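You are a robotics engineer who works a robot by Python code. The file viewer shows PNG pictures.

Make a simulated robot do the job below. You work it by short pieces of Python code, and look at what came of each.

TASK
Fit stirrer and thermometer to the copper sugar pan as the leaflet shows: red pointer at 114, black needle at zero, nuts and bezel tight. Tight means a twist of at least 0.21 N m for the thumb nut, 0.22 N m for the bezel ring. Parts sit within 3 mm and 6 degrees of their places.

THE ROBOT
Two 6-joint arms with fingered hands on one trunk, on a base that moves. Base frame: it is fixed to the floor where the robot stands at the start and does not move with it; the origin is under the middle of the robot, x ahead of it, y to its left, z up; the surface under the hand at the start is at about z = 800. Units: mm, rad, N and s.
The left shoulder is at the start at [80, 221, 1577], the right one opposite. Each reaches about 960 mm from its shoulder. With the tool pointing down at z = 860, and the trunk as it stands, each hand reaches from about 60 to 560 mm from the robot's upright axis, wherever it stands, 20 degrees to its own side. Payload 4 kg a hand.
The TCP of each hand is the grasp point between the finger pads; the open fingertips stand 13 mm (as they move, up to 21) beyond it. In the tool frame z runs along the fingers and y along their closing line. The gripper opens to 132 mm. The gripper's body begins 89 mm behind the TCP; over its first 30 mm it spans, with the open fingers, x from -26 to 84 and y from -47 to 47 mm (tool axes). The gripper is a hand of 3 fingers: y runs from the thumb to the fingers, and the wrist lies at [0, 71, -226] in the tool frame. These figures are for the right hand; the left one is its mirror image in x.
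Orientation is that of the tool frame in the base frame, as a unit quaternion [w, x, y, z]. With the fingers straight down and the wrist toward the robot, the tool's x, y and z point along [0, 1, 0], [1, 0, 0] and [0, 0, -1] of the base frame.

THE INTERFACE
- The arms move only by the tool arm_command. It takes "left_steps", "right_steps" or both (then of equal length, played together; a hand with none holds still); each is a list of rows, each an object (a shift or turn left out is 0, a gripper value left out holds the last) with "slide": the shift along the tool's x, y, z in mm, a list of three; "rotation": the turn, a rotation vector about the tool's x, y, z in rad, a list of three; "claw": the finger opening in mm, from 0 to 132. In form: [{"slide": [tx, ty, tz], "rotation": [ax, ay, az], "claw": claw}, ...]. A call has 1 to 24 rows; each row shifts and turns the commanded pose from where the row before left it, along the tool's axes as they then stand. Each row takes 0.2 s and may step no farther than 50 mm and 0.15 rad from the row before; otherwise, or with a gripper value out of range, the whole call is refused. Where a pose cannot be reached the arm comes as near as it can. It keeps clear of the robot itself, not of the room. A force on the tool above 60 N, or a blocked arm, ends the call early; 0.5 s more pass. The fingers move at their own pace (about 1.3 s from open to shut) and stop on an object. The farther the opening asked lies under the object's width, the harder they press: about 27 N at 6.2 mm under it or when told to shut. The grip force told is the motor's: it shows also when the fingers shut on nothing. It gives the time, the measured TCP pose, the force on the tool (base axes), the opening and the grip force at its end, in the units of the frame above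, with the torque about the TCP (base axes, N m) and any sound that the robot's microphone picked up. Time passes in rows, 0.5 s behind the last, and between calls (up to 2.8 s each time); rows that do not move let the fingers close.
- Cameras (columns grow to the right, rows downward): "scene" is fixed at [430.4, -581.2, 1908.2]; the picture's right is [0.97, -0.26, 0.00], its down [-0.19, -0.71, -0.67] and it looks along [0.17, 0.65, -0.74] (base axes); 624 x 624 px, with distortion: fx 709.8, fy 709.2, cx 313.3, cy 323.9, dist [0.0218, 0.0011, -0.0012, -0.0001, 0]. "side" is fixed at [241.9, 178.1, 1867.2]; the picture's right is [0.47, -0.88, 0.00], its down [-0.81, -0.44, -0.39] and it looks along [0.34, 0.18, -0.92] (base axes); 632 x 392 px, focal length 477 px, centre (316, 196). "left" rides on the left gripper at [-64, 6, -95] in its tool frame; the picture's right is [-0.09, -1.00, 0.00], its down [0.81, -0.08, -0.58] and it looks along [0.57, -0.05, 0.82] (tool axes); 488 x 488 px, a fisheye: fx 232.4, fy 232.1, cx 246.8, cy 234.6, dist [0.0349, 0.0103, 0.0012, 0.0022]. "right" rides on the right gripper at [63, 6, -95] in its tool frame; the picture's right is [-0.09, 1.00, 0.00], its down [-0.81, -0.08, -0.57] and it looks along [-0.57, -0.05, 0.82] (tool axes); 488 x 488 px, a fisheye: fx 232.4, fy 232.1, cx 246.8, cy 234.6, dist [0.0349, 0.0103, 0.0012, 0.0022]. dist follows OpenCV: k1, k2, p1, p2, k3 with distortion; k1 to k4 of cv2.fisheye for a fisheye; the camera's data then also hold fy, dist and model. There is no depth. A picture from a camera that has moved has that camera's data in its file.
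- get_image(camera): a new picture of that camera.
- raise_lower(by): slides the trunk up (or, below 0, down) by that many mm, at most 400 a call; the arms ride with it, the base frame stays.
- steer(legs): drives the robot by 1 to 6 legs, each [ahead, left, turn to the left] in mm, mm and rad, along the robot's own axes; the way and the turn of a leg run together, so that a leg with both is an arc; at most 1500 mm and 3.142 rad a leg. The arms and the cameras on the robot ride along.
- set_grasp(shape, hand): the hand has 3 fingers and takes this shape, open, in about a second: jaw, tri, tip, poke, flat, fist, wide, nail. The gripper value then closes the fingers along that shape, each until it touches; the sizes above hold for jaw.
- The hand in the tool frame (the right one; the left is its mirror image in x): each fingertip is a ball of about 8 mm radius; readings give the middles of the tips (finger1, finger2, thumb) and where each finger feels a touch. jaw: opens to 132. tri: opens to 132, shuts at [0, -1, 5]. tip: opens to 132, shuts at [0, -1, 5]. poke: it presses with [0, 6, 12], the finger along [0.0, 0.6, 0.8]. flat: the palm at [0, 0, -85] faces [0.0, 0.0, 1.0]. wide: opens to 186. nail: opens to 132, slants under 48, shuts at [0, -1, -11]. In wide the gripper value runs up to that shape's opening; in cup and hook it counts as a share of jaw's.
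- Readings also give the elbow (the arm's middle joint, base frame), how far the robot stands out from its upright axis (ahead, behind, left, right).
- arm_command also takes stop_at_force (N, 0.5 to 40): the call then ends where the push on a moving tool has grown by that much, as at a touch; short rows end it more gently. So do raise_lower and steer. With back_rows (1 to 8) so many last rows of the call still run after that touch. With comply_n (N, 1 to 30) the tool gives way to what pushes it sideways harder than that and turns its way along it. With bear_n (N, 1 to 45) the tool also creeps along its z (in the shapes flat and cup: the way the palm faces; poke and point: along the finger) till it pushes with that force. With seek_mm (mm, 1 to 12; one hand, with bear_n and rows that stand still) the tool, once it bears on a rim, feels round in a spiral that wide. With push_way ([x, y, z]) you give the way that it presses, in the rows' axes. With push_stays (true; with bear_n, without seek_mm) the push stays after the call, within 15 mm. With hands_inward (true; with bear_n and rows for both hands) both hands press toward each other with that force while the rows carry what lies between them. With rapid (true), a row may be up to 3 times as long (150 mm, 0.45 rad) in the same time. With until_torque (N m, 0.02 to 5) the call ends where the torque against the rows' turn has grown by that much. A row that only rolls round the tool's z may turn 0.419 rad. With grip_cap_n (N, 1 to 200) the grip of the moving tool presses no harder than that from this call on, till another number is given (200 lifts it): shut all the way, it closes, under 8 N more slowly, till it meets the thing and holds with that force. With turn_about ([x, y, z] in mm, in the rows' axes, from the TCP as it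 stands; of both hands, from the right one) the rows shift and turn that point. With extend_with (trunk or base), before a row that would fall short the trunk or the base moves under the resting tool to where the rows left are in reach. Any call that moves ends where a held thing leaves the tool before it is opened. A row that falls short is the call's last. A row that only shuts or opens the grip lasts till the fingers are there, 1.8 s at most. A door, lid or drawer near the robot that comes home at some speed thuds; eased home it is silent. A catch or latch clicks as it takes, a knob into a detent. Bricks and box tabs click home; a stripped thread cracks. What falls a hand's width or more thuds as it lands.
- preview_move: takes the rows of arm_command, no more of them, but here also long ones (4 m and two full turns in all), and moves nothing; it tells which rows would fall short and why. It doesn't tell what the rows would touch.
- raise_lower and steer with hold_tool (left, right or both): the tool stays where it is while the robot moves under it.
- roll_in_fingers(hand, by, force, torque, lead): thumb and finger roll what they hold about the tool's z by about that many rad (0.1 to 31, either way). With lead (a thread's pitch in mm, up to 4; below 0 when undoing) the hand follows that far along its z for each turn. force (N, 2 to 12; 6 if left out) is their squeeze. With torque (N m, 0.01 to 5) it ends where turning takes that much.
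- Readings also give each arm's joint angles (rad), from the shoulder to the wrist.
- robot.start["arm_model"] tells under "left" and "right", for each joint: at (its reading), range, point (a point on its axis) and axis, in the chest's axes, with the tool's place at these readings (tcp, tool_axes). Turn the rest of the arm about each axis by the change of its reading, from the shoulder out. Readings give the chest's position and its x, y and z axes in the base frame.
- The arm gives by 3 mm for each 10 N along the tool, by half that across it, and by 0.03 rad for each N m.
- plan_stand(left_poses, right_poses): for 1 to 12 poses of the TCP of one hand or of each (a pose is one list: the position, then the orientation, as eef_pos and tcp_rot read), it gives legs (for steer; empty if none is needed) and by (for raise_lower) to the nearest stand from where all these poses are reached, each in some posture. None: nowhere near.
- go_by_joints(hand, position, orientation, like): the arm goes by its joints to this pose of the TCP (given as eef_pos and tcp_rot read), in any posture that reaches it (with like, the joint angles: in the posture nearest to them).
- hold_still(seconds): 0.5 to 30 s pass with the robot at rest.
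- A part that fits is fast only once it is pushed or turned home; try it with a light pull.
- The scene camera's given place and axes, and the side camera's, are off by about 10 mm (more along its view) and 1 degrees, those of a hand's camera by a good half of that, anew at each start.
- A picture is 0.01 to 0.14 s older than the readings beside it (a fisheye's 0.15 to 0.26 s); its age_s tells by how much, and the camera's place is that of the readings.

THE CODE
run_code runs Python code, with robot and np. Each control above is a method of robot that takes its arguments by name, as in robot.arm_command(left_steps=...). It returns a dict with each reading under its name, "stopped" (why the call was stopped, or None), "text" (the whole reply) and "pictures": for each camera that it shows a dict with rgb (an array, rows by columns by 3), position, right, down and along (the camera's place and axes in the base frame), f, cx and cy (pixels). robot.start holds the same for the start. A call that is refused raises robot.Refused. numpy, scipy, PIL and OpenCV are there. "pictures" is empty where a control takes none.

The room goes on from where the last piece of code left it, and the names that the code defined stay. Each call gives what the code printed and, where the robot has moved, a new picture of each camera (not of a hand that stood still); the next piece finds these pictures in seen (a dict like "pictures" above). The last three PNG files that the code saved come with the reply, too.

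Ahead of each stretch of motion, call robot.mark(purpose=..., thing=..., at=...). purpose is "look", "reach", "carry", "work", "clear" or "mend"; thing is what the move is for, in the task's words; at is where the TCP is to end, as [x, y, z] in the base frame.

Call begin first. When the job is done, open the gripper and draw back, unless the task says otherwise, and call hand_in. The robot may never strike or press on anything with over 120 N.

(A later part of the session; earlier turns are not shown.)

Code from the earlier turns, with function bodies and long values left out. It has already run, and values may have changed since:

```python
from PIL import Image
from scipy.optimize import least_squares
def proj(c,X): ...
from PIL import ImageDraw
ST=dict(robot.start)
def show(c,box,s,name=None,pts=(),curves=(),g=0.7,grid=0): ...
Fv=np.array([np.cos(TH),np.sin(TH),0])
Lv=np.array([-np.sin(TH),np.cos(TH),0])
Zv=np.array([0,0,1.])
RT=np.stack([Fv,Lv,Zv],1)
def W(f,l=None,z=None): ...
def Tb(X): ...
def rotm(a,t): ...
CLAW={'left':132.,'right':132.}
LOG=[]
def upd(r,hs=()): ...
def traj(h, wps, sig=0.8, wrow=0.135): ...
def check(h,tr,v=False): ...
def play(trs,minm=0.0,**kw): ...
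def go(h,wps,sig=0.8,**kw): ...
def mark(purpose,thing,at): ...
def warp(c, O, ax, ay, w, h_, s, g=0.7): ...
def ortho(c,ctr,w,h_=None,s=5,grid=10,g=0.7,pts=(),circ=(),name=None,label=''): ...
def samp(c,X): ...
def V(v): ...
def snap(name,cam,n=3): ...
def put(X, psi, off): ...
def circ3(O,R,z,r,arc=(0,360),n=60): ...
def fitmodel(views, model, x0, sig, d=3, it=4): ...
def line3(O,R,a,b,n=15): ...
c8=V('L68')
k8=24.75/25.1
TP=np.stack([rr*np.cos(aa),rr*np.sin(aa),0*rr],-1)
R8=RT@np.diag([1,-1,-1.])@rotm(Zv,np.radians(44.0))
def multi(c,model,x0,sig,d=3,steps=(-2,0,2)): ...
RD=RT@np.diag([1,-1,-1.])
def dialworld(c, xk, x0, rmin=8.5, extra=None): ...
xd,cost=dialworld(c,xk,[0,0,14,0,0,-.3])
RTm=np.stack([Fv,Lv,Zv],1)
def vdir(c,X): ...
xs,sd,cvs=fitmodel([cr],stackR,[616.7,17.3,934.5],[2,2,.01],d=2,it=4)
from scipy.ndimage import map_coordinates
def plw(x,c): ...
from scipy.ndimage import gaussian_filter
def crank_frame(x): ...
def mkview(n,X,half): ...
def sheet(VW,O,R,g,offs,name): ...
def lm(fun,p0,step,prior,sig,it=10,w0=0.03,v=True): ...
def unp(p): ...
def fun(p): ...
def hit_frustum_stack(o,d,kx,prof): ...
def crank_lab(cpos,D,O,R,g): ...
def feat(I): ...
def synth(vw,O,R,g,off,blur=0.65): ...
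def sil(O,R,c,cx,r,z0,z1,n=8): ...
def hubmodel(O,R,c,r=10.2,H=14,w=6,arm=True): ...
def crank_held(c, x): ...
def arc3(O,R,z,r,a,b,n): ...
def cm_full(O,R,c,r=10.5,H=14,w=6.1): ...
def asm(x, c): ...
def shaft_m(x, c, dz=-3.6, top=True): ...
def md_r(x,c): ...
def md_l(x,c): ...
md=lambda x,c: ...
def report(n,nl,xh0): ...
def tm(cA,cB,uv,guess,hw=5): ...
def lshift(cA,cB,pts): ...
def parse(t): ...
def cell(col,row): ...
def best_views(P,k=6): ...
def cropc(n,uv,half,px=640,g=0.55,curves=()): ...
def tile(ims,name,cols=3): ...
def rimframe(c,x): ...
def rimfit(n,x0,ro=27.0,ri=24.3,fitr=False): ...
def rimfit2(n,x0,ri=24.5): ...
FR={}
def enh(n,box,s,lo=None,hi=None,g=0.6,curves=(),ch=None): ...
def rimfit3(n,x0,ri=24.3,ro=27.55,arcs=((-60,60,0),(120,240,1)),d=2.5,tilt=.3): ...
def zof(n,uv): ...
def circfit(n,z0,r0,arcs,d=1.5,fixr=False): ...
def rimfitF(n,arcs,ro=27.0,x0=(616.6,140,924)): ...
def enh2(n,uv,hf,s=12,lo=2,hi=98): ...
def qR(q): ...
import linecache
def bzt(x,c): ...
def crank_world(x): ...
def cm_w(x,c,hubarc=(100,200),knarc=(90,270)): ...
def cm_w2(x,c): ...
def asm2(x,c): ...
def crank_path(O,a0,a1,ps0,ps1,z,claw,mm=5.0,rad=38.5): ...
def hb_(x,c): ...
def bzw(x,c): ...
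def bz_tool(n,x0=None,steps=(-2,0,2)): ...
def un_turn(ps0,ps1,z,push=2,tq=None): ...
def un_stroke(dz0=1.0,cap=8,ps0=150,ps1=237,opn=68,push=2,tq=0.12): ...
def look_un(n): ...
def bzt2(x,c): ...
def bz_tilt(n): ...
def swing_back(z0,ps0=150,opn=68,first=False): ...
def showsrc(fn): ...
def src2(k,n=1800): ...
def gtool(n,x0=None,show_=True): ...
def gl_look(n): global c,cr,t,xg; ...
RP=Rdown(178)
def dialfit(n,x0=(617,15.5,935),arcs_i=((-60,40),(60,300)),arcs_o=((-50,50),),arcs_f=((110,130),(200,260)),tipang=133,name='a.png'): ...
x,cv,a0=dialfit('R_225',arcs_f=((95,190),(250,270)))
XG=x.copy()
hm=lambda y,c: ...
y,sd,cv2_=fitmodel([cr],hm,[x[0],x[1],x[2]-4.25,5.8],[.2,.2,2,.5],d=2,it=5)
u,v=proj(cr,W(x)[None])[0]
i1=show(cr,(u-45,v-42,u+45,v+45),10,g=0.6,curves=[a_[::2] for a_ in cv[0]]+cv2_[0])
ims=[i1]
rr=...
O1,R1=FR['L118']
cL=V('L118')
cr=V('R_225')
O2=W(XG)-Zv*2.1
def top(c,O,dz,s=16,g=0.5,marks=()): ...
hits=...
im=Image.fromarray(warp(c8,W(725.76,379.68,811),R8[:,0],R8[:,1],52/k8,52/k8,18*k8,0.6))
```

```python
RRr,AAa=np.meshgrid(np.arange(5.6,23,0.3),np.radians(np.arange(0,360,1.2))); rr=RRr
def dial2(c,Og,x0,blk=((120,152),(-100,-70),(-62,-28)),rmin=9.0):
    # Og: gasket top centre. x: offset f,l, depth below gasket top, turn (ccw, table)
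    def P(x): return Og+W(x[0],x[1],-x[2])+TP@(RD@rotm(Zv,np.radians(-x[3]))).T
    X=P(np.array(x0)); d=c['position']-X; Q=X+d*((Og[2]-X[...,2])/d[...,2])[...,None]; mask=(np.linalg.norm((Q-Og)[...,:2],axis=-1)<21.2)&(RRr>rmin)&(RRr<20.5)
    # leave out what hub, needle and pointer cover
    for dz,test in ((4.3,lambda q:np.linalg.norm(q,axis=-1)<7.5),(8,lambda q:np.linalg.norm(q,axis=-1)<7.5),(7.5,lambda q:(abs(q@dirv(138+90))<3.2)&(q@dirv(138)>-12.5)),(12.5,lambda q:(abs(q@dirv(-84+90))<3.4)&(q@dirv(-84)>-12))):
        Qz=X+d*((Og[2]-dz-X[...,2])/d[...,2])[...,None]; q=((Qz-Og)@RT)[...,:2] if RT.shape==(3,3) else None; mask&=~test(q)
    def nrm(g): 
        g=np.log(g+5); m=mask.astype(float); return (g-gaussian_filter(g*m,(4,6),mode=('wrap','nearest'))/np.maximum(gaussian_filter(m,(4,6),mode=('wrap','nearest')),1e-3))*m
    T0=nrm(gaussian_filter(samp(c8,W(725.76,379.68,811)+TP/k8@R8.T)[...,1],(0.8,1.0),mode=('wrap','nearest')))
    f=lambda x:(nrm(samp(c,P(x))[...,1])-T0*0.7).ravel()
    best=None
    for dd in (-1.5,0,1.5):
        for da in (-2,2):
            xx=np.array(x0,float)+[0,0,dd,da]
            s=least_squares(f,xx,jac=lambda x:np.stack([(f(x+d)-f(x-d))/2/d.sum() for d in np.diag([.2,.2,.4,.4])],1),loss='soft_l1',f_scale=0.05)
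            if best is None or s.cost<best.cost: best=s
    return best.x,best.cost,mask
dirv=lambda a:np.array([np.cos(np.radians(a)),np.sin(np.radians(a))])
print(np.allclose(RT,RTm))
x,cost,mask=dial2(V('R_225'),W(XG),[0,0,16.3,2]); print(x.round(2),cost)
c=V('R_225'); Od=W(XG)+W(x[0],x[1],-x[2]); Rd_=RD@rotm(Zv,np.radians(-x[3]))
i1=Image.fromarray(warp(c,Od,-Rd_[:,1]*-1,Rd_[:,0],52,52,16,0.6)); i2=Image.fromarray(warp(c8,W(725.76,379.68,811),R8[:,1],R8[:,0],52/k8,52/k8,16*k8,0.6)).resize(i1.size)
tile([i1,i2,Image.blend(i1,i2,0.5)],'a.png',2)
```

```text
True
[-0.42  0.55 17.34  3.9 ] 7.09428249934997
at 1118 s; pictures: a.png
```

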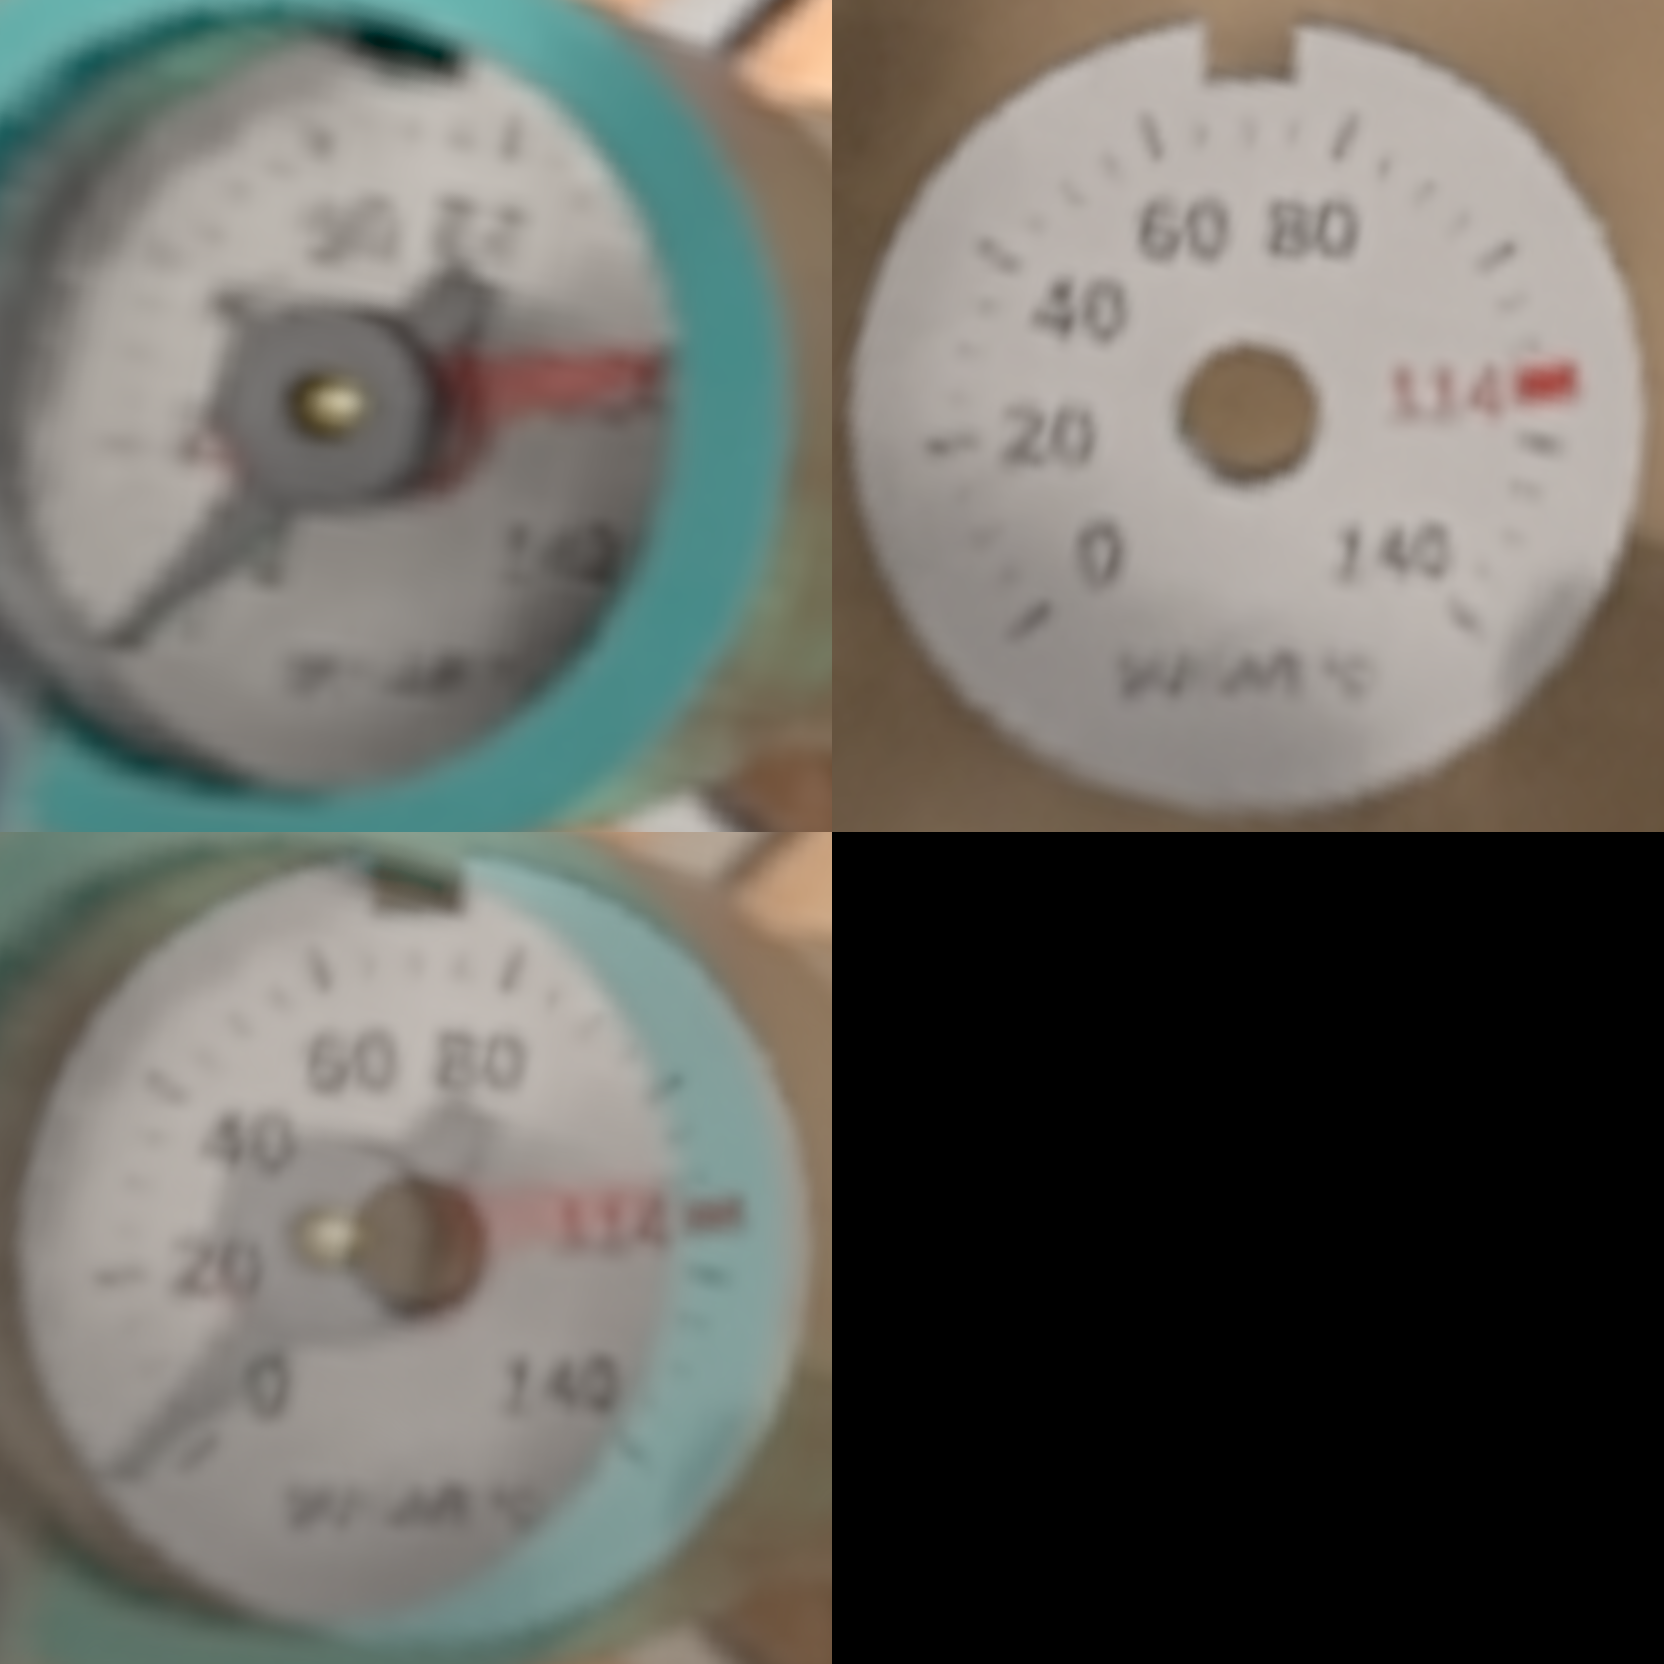

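```python
def redang(c,O,dz,name=None,s=16,r0=9,r1=16.5,a0=-84):
    f=warp(c,O-Zv*dz,-Lv,Fv,52,52,s,None); q=(f[...,0]-f[...,1])/(f.sum(2)+15)
    pts=[]
    for r_ in np.arange(r0,r1,0.5):
        ts=np.arange(-5,5.01,0.1); P=r_*dirv(a0)[None]+ts[:,None]*dirv(a0+90)[None]
        v=map_coordinates(q,[(26-P[:,0])*s-.5,(26-P[:,1])*s-.5],order=1); b=(v[:8].mean()+v[-8:].mean())/2; w=np.clip((v-b)/(v.max()-b)-0.25,0,0.5)
        pts.append((r_,(w*ts).sum()/w.sum(),w.sum()*0.1/0.5))
    pts=np.array(pts); k=np.polyfit(pts[:,0],pts[:,1],1); print('dz',dz,'line dir %.1f, offset at axis %.2f'%(a0+np.degrees(np.arctan(k[0])),k[1]),'through axis %.1f'%(a0+np.degrees(np.arctan(pts[-6:,1].mean()/pts[-6:,0].mean()))),pts[::3].round(2).tolist())
    return Image.fromarray(np.clip(q*1500+20,0,255).astype(np.uint8)).convert('RGB')
c=V('R_225'); Og=W(XG)+W(-0.35,0,0)
i1=redang(c,Og,14.0,r0=8,r1=14.5)
cL=V('L118'); i2=redang(cL,O1,13.5,r0=9,r1=17)
tile([i1,i2],'a.png',2)
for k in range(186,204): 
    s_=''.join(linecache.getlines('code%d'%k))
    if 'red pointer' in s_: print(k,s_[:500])
```

```text
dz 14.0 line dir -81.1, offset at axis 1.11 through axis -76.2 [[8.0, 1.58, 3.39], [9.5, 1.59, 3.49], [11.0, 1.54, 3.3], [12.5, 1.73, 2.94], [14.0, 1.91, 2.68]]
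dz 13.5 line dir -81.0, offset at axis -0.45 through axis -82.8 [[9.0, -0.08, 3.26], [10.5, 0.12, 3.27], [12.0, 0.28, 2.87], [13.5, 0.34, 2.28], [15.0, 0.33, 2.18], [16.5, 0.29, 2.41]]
at 1118 s; pictures: a.png
```

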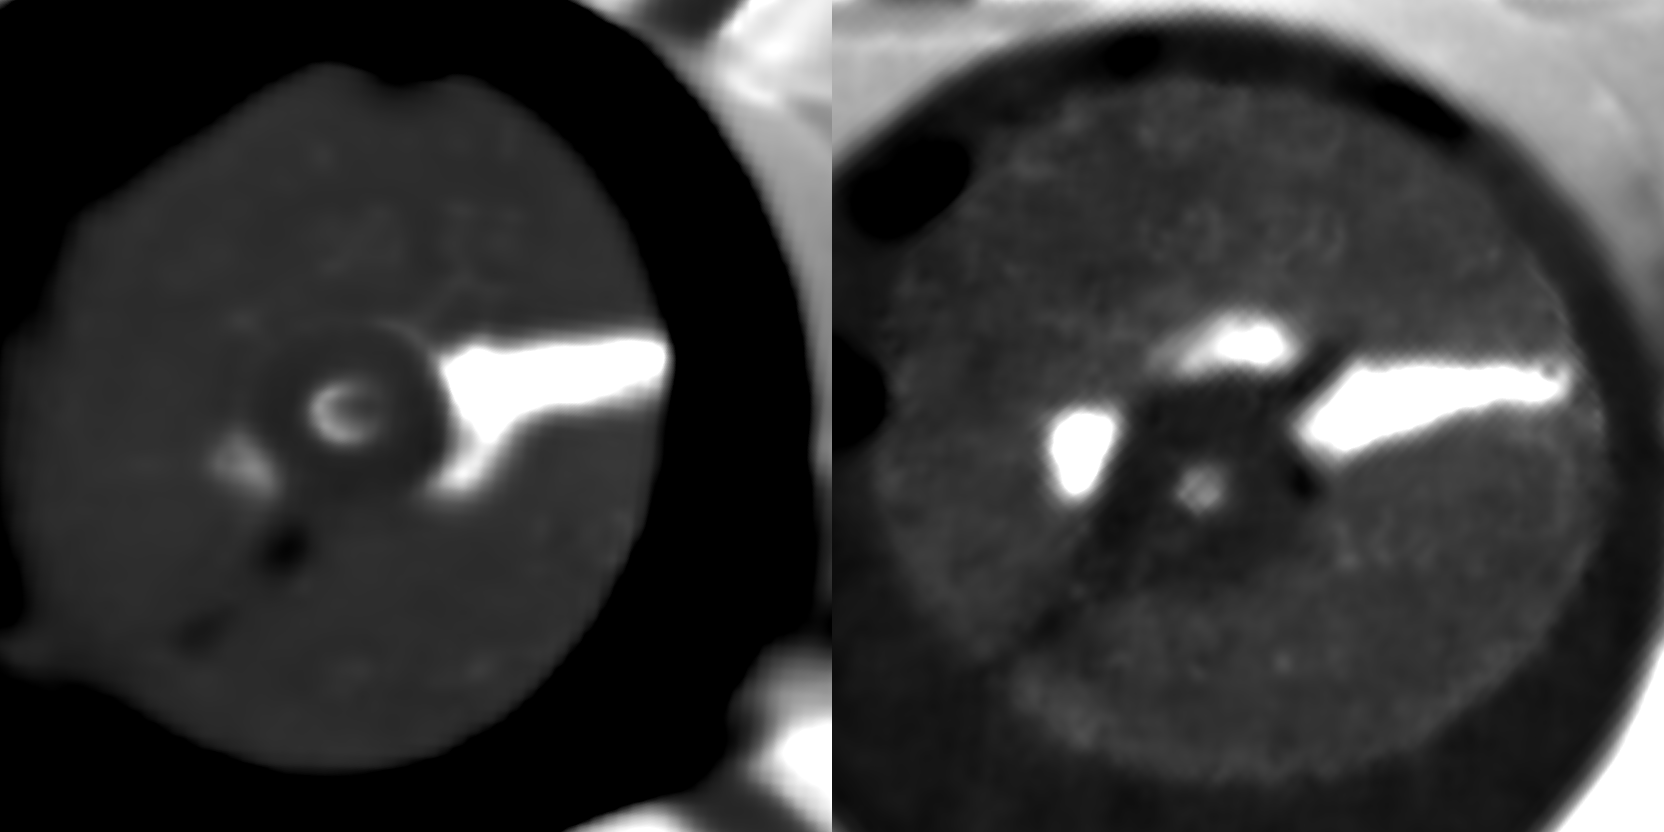

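```python
HUB=np.array([XG[0]-0.3,XG[1]-1.0,XG[2]-4.3])
pH,_=put(HUB,RP,(0,1.2,13.6))
print(Tb(pH))
r=go('right',[(pH+Zv*20,RP,6,132)],sig=0.5,grip_cap_n=200); print(ST['right_fingertips'],r.get('right_touch'))
cr=snap('R_226','right',8); u,v=proj(cr,W([617,15,930])[None])[0]
tile([show(cr,(0,0,488,488),1.9,g=0.6),show(cr,(u-55,v-55,u+55,v+55),8.4,g=0.6)],'a.png',2)
```

```text
[620.03  17.04 944.  ]
right T [619.8  15.6 964.5] psi 178.0 tilt 0.2 d_cmd [-0.3 -1.5  0.5] 0.2 deg F [ 0.3  0.4 -0.5] Tq [-0.03 -0.03  0.02] gap 0.0 grip 0.0
[[12.8, 14.2, -22.4], [-12.4, 14.1, -22.3], [0.0, 26.3, -14.0]] None
at 1120 s; pictures: scene, right, side, a.png
```

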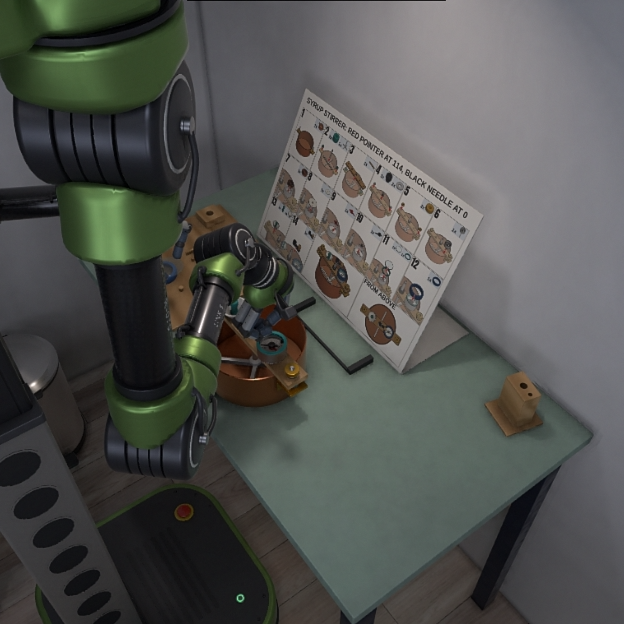

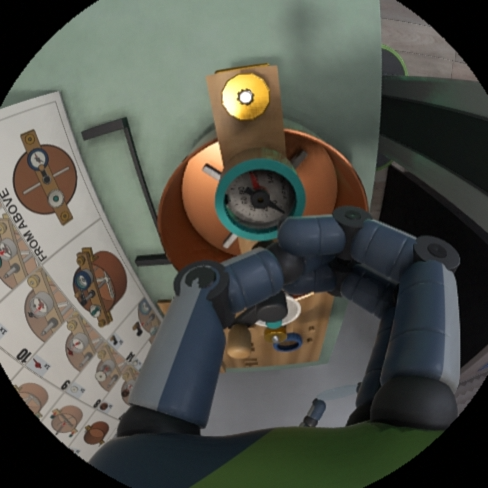

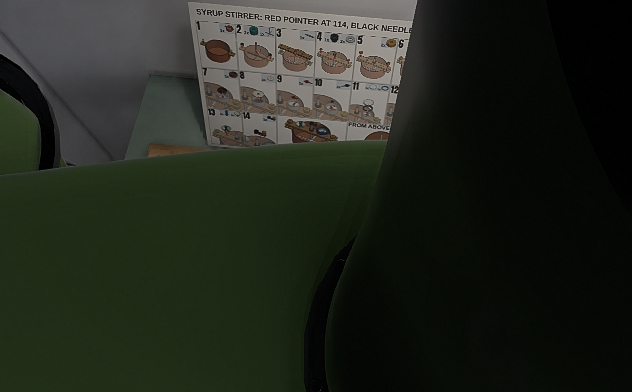

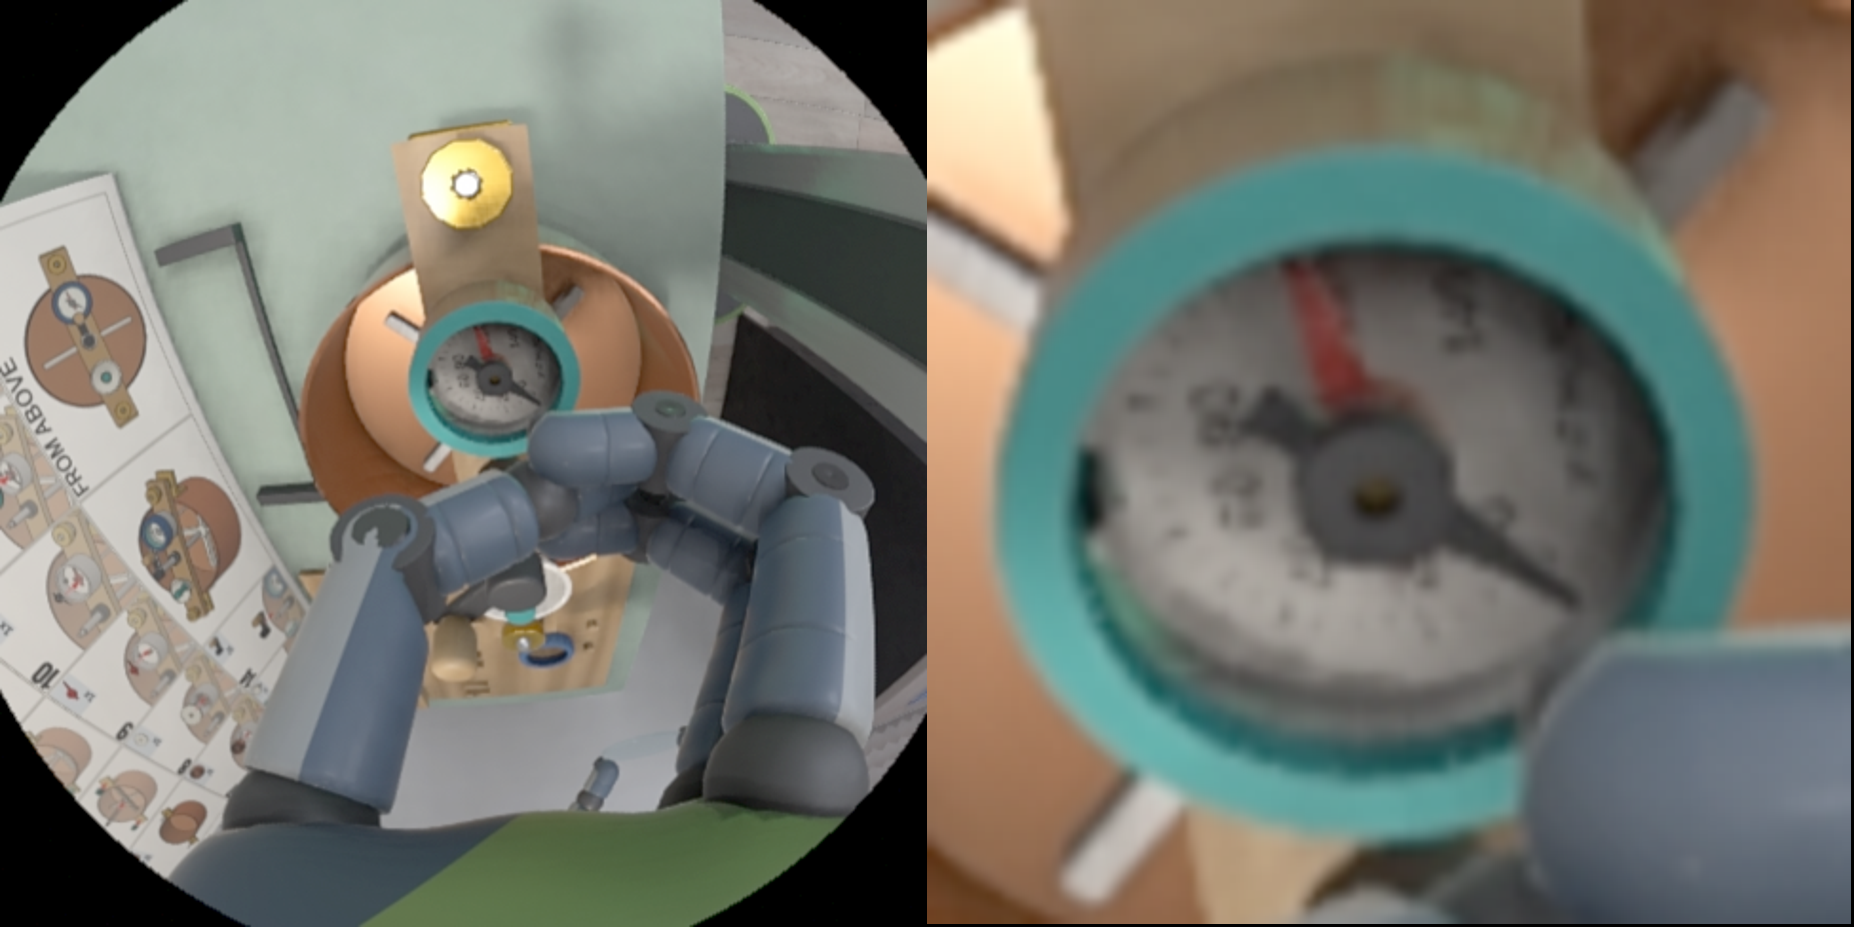

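```python
cr=snap('R_226','right',32)
def needle_fit(c,Og,x0=(0,0,4.3,138)):
    # x: offset f,l, depth of the hub's top below the gasket's top, heading
    a0=vdir(c,Og)+180
    def m(x,c):
        O=Og+W(x[0],x[1],-x[2]-4.3); B=RT@rotm(Zv,np.radians(x[3])); e=(a0-x[3])%360
        s=1 if 0<e<180 else -1   # the side that faces the camera shows the blade's lower edge
        return [circ3(O,B,4.3,6.05,[(e+100,e+260)],n=36),
                line3(O,B,(8.5,s*1.65,0),(17.5,s*0.72,0),14),line3(O,B,(8.5,-s*1.65,1.2),(17.5,-s*0.72,1.2),14),
                line3(O,B,(-10.2,s*2.0,0),(-8,s*2.0,0),4),line3(O,B,(-10.2,-s*2.0,1.2),(-7.5,-s*2.0,1.2),4)]
    return fitmodel([c],m,x0,[.3,.3,1.5,5],d=1.5,it=6)
def survey(n,x0,arcs_f=((95,190),(250,270)),pic=True):
    global XG
    c=V(n); XG,cv,a0=dialfit(n,x0,arcs_f=arcs_f); Og=W(XG)
    xd_,cost,mask=dial2(c,Og,[-.3,.3,17.3,3.5]); print('dial',xd_.round(2),round(cost,2),'zero at %.1f, 114 at %.1f'%(133+xd_[3],-83.7+xd_[3]))
    xn,sd,cvn=needle_fit(c,Og); print('needle',xn.round(2),sd.round(2),'error %.1f'%(xn[3]-133-xd_[3]))
    i3=redang(c,Og+W(-.3,0,0),14.0,r0=8,r1=15,a0=-80)
    u,v=proj(c,Og[None])[0]
    if pic: tile([show(c,(u-45,v-42,u+45,v+45),10,g=0.5,curves=[a_[::2] for a_ in cv[0]]+cvn[0]),top(c,Og,7.8,g=0.5,marks=(133+xd_[3],133+xd_[3]-180,-83.7+xd_[3]))],'a.png',2)
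    return xn,xd_
xn,xd_=survey('R_226',XG); xn0,xd0=survey('R_225',XG,pic=False)
```

```text
R_226 gasket top [618.94  18.16 934.16] [0.06 0.1  0.26] tool [-1.08  1.13 29.84]
dial [-0.39  0.69 17.93  4.14] 11.5 zero at 137.1, 114 at -79.6
needle [ -0.3    0.03   4.86 139.71] [0.12 0.27 0.54 0.41] error 2.6
dz 14.0 line dir -81.2, offset at axis 0.95 through axis -77.0 [[8.0, 0.78, 3.28], [9.5, 0.85, 3.18], [11.0, 0.62, 3.54], [12.5, 0.63, 3.14], [14.0, 0.76, 2.79]]
R_225 gasket top [619.21  18.17 934.41] [0.07 0.15 0.35] tool [-13.14   1.25  50.59]
dial [-0.48  0.56 17.15  3.8 ] 6.96 zero at 136.8, 114 at -79.9
needle [ -0.5   -0.03   4.15 139.79] [0.12 0.28 0.54 0.47] error 3.0
dz 14.0 line dir -81.1, offset at axis 0.99 through axis -76.7 [[8.0, 0.9, 3.43], [9.5, 0.82, 3.57], [11.0, 0.67, 3.36], [12.5, 0.73, 3.01], [14.0, 0.81, 2.76]]
at 1120 s; pictures: a.png
```

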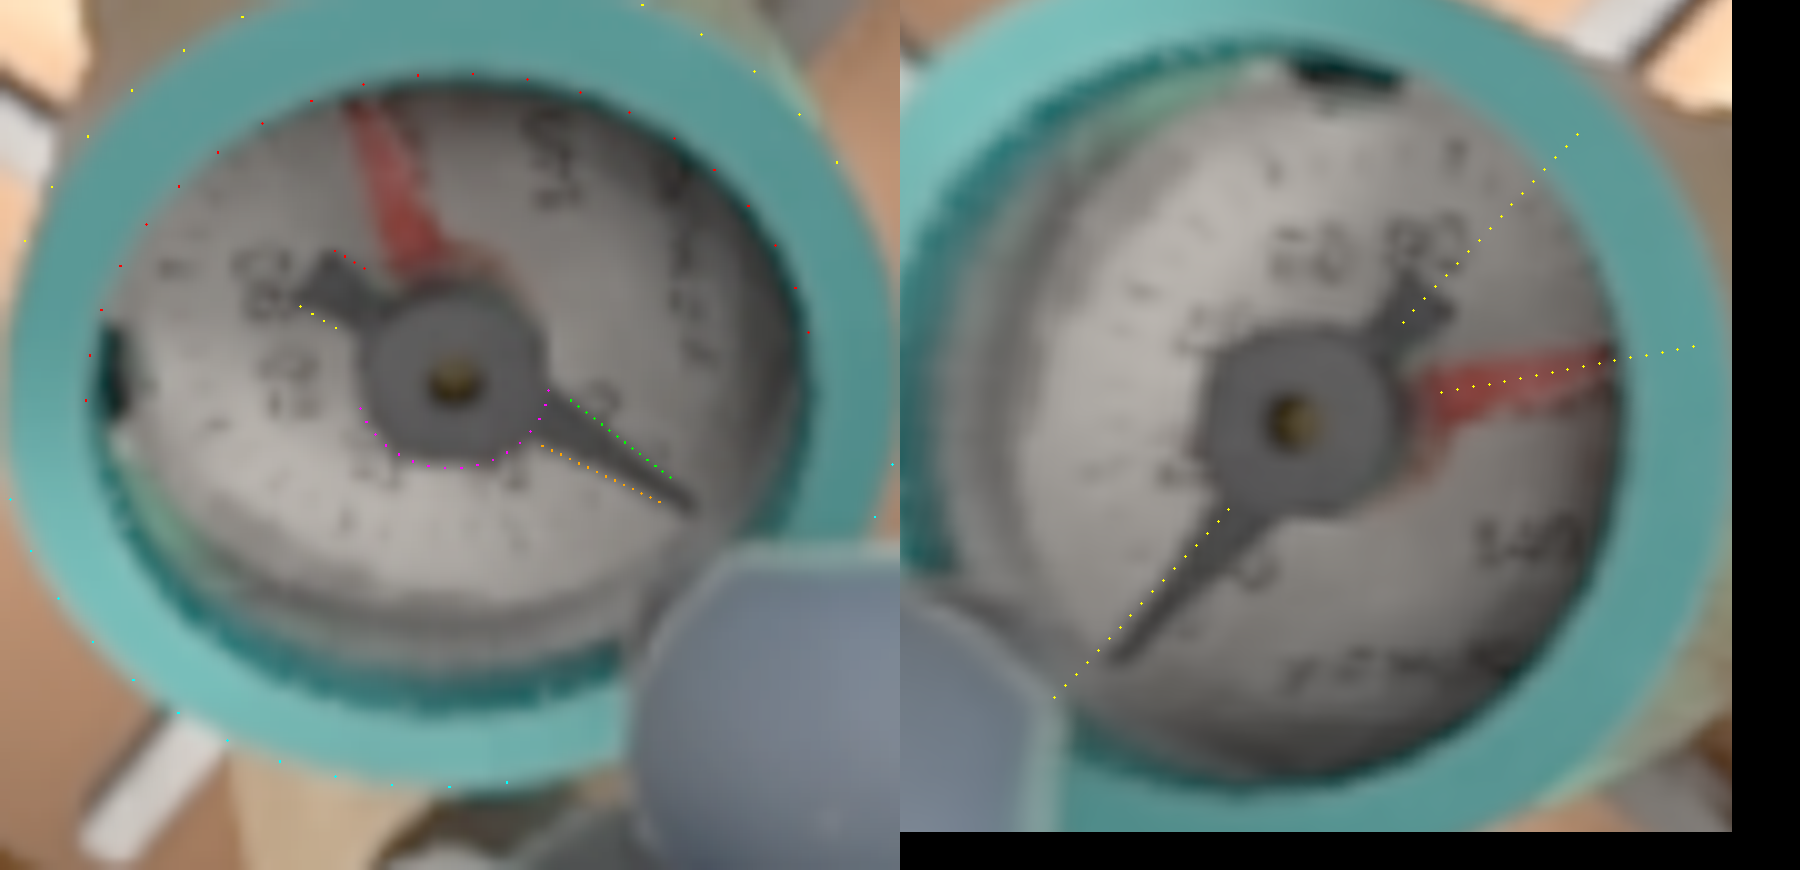

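```python
r=upd(robot.set_grasp(shape='jaw',hand='right')); print(r['right_fingertips'],r['right_finger_gap'],r.get('right_touch'))
if r['right_finger_gap']>100:
    r=upd(robot.set_grasp(shape='poke',hand='right')); print(r['right_fingertips'],r['right_finger_gap'],r.get('right_touch'))
cr=snap('R_227','right',8); u,v=proj(cr,W([617,15,930])[None])[0]
tile([show(cr,(0,0,488,488),1.9,g=0.6),show(cr,(u-55,v-55,u+55,v+55),8.4,g=0.6)],'a.png',2)
```

```text
[[12.3, 69.2, 6.3], [-12.3, 71.6, 5.6], [0.2, -71.8, 6.4]] 130.5 None
[[11.9, 13.4, -21.3], [-11.2, 13.8, -21.4], [0.1, 25.4, -13.1]] 0.0 None
at 1122 s; pictures: scene, side, a.png
```

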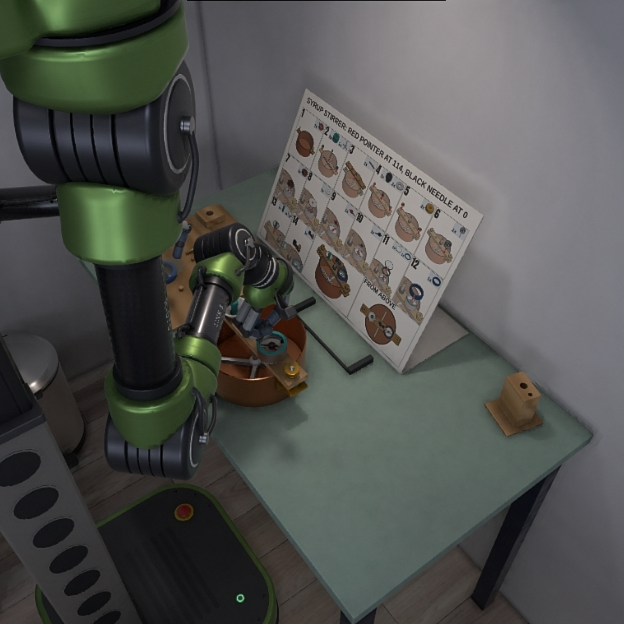

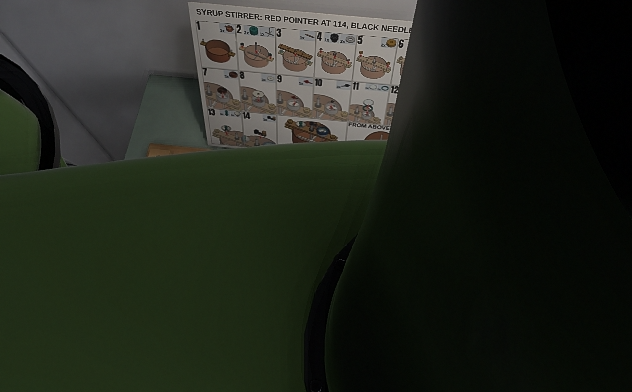

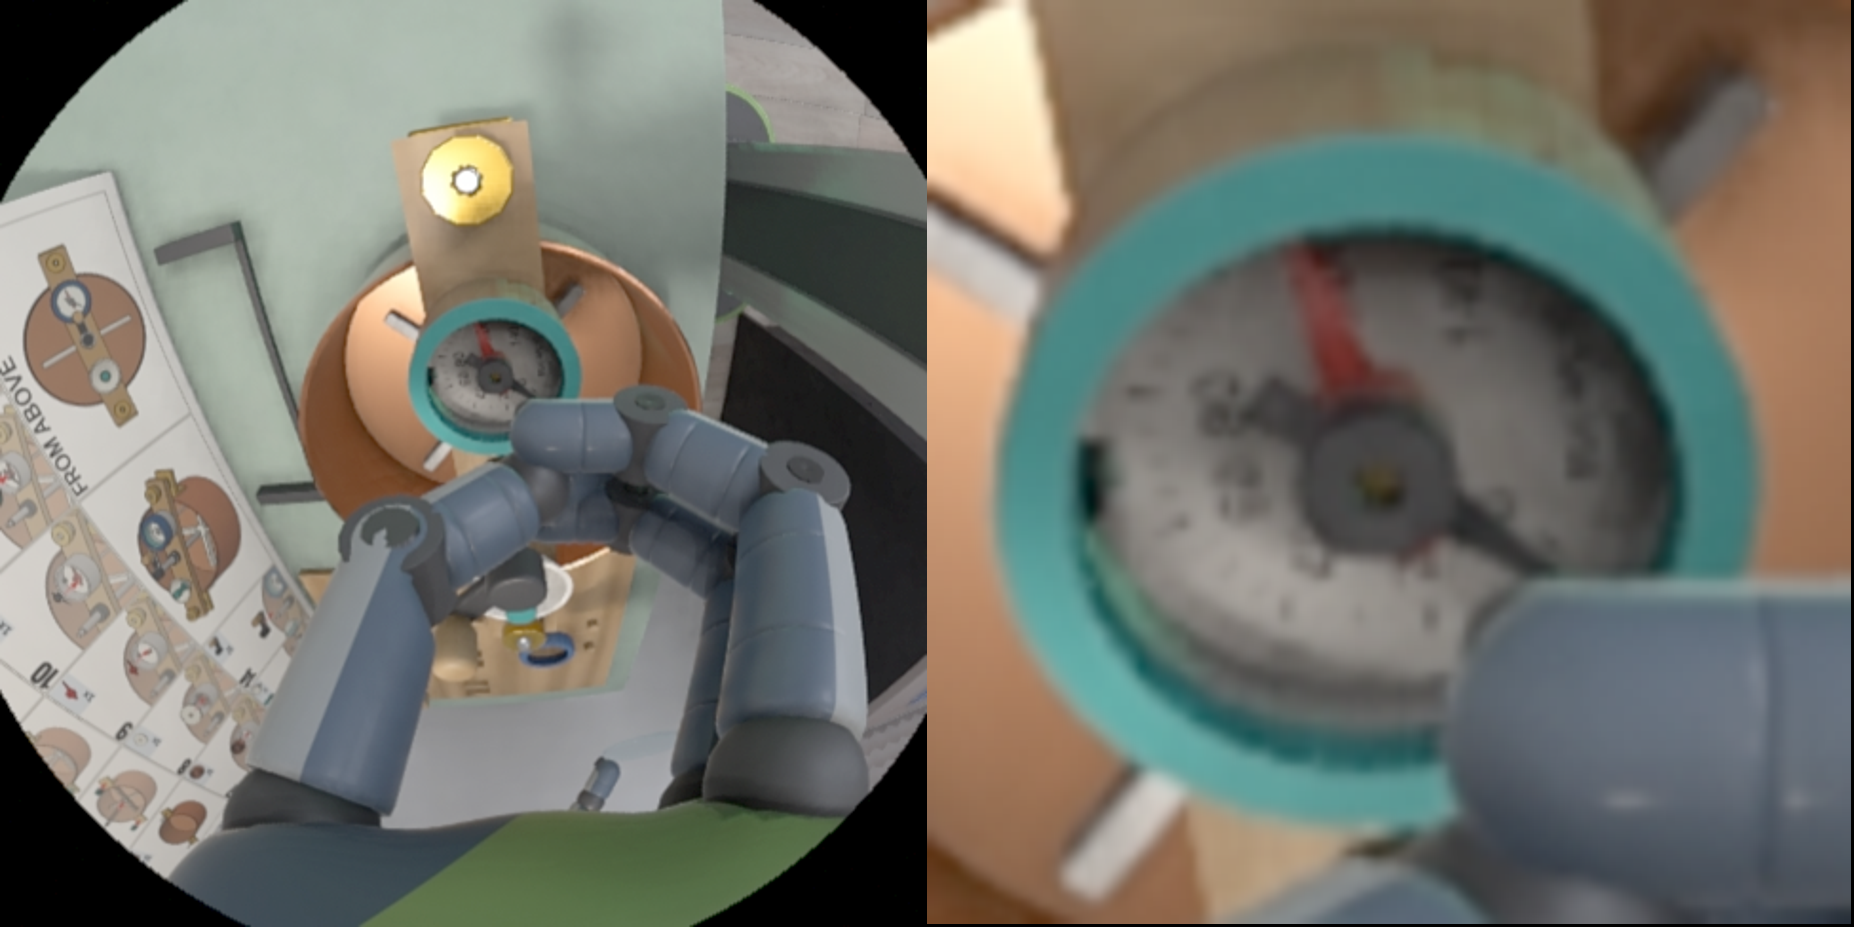

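```python
r=upd(robot.set_grasp(shape='flat',hand='right')); print(r['right_fingertips'],r['right_finger_gap'],r.get('right_touch'))
cr=snap('R_228','right',8); p,R=cr['tool']
uv=proj(cr,np.array([p+R@np.array(x) for x in r['right_fingertips']]))
show(cr,(0,0,488,488),2.6,'a.png',g=0.6,curves=[uv])
```

```text
[[11.6, 11.4, 14.3], [-12.9, 12.4, 13.8], [0.0, 20.1, 2.2]] 126.1 None
at 1123 s; pictures: scene, right, side, a.png
```

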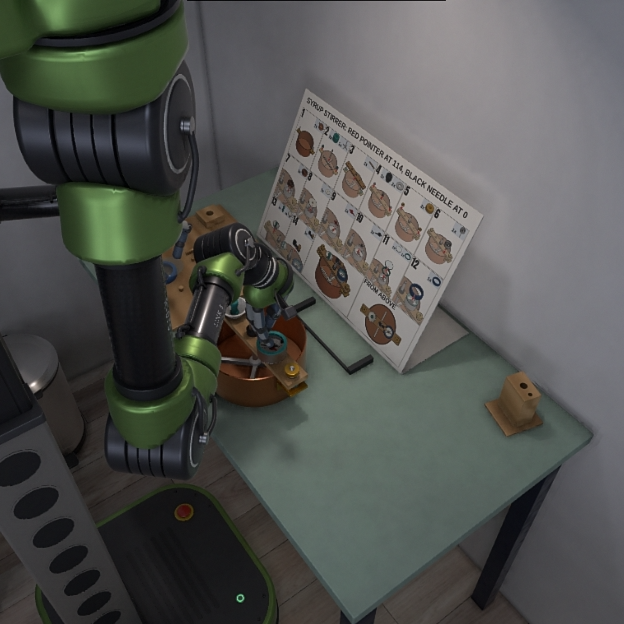

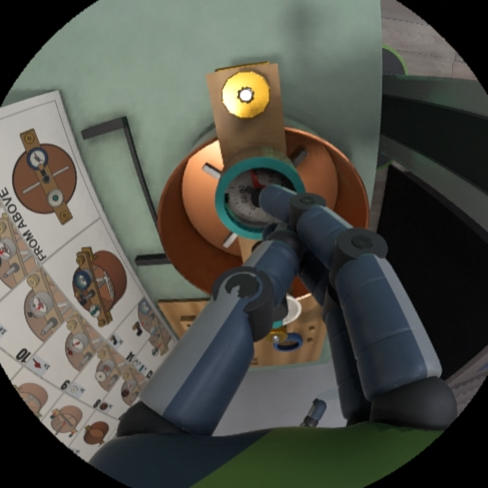

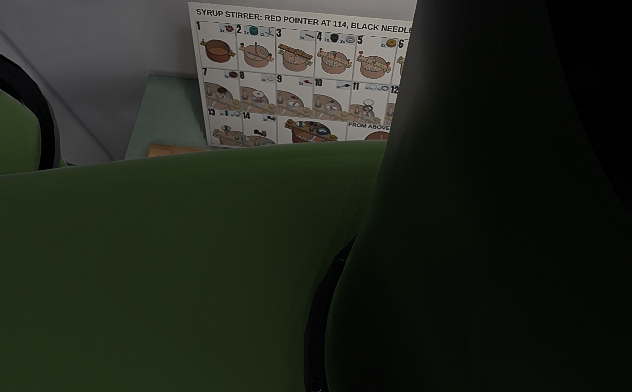

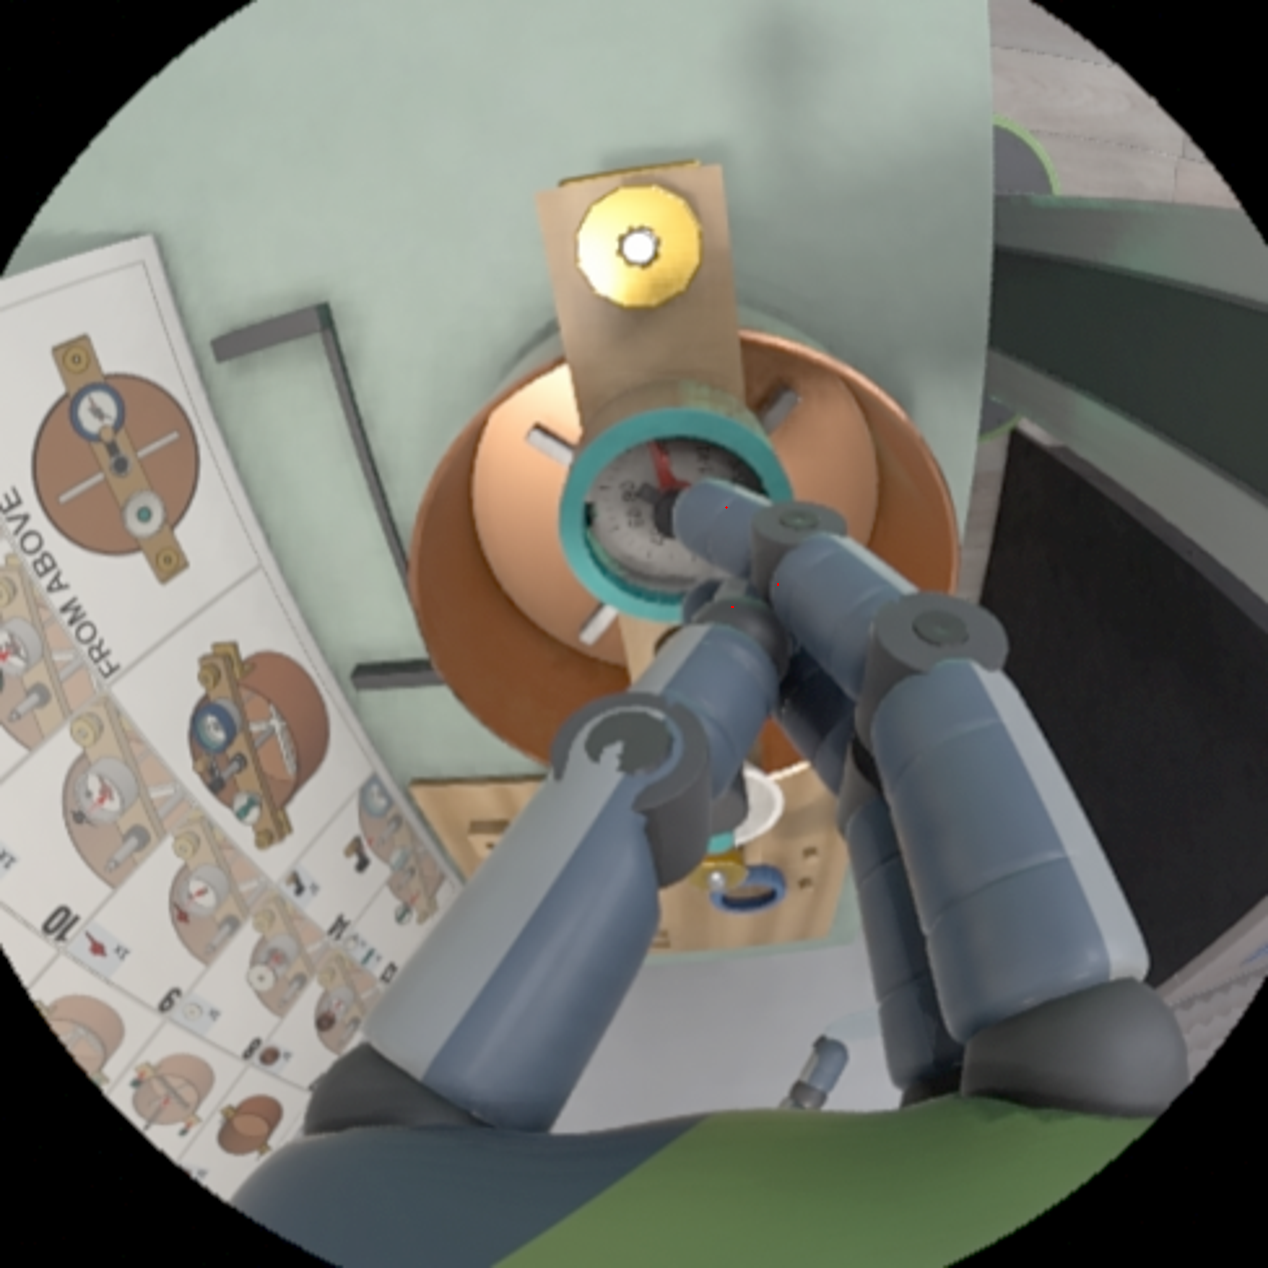

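```python
r=upd(robot.set_grasp(shape='jaw',hand='right')); CLAW['right']=132
print(sorted({(round(l['right_finger_gap']),str(l['right_fingertips'][2])) for l in LOG if l.get('right_shape')=='jaw' and 66<l['right_finger_gap']<112})[:12])
print(sorted({(round(l['left_finger_gap']),str(l['left_fingertips'][2])) for l in LOG if l.get('left_shape')=='jaw' and 80<l['left_finger_gap']<112})[:12])
HUB=np.array([618.94-0.3,18.16,934.16-4.5])
pH,_=put(HUB,RP,(0,-53.0,13.3)); print(Tb(pH)); mark('mend','black needle',pH)
tr=traj('right',[(pH+Zv*20+W(18,0,0),RP,12,90),(pH+Zv*12,RP,8,90)],0.6); print(len(tr),check('right',tr))
r=play({'right':tr}); print(ST['right_fingertips'],r.get('right_touch'))
cr=snap('R_229','right',16); p,R=cr['tool']; u,v=proj(cr,W([617,15,934])[None])[0]
th=p+R@np.array(ST['right_fingertips'][2])
def ballring(c,X,r=8.0):
    d=X-c['position']; D=np.linalg.norm(d); d/=D; e1=np.cross(d,Zv); e1/=np.linalg.norm(e1); e2=np.cross(d,e1); t=np.radians(np.arange(0,360,10))
    rho=r*np.sqrt(1-(r/D)**2); return proj(c,X-d*r*r/D+rho*(np.cos(t)[:,None]*e1+np.sin(t)[:,None]*e2))
tile([show(cr,(0,0,488,488),1.9,g=0.6),show(cr,(u-55,v-55,u+55,v+55),8.4,g=0.6,curves=[ballring(cr,th)])],'a.png',2)
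```

```text
[(75, '[-0.3, -46.4, 4.2]'), (81, '[0.2, -50.4, 3.8]'), (88, '[0.5, -54.5, 4.3]'), (110, '[0.4, -64.3, 4.7]')]
[(100, '[0.0, -58.4, 4.2]')]
[565.67  20.01 942.96]
7 0.6431186607646064
right T [564.4  18.7 954.3] psi 178.0 tilt 0.2 d_cmd [-1.3 -1.3 -0.7] 0.2 deg F [-0.3 -0.4  0.6] Tq [-0.04  0.01  0.04] gap 88.0 grip 0.1
[[12.0, 53.1, 4.9], [-12.1, 52.6, 5.6], [0.1, -54.1, 3.8]] None
at 1126 s; pictures: scene, right, side, a.png
```

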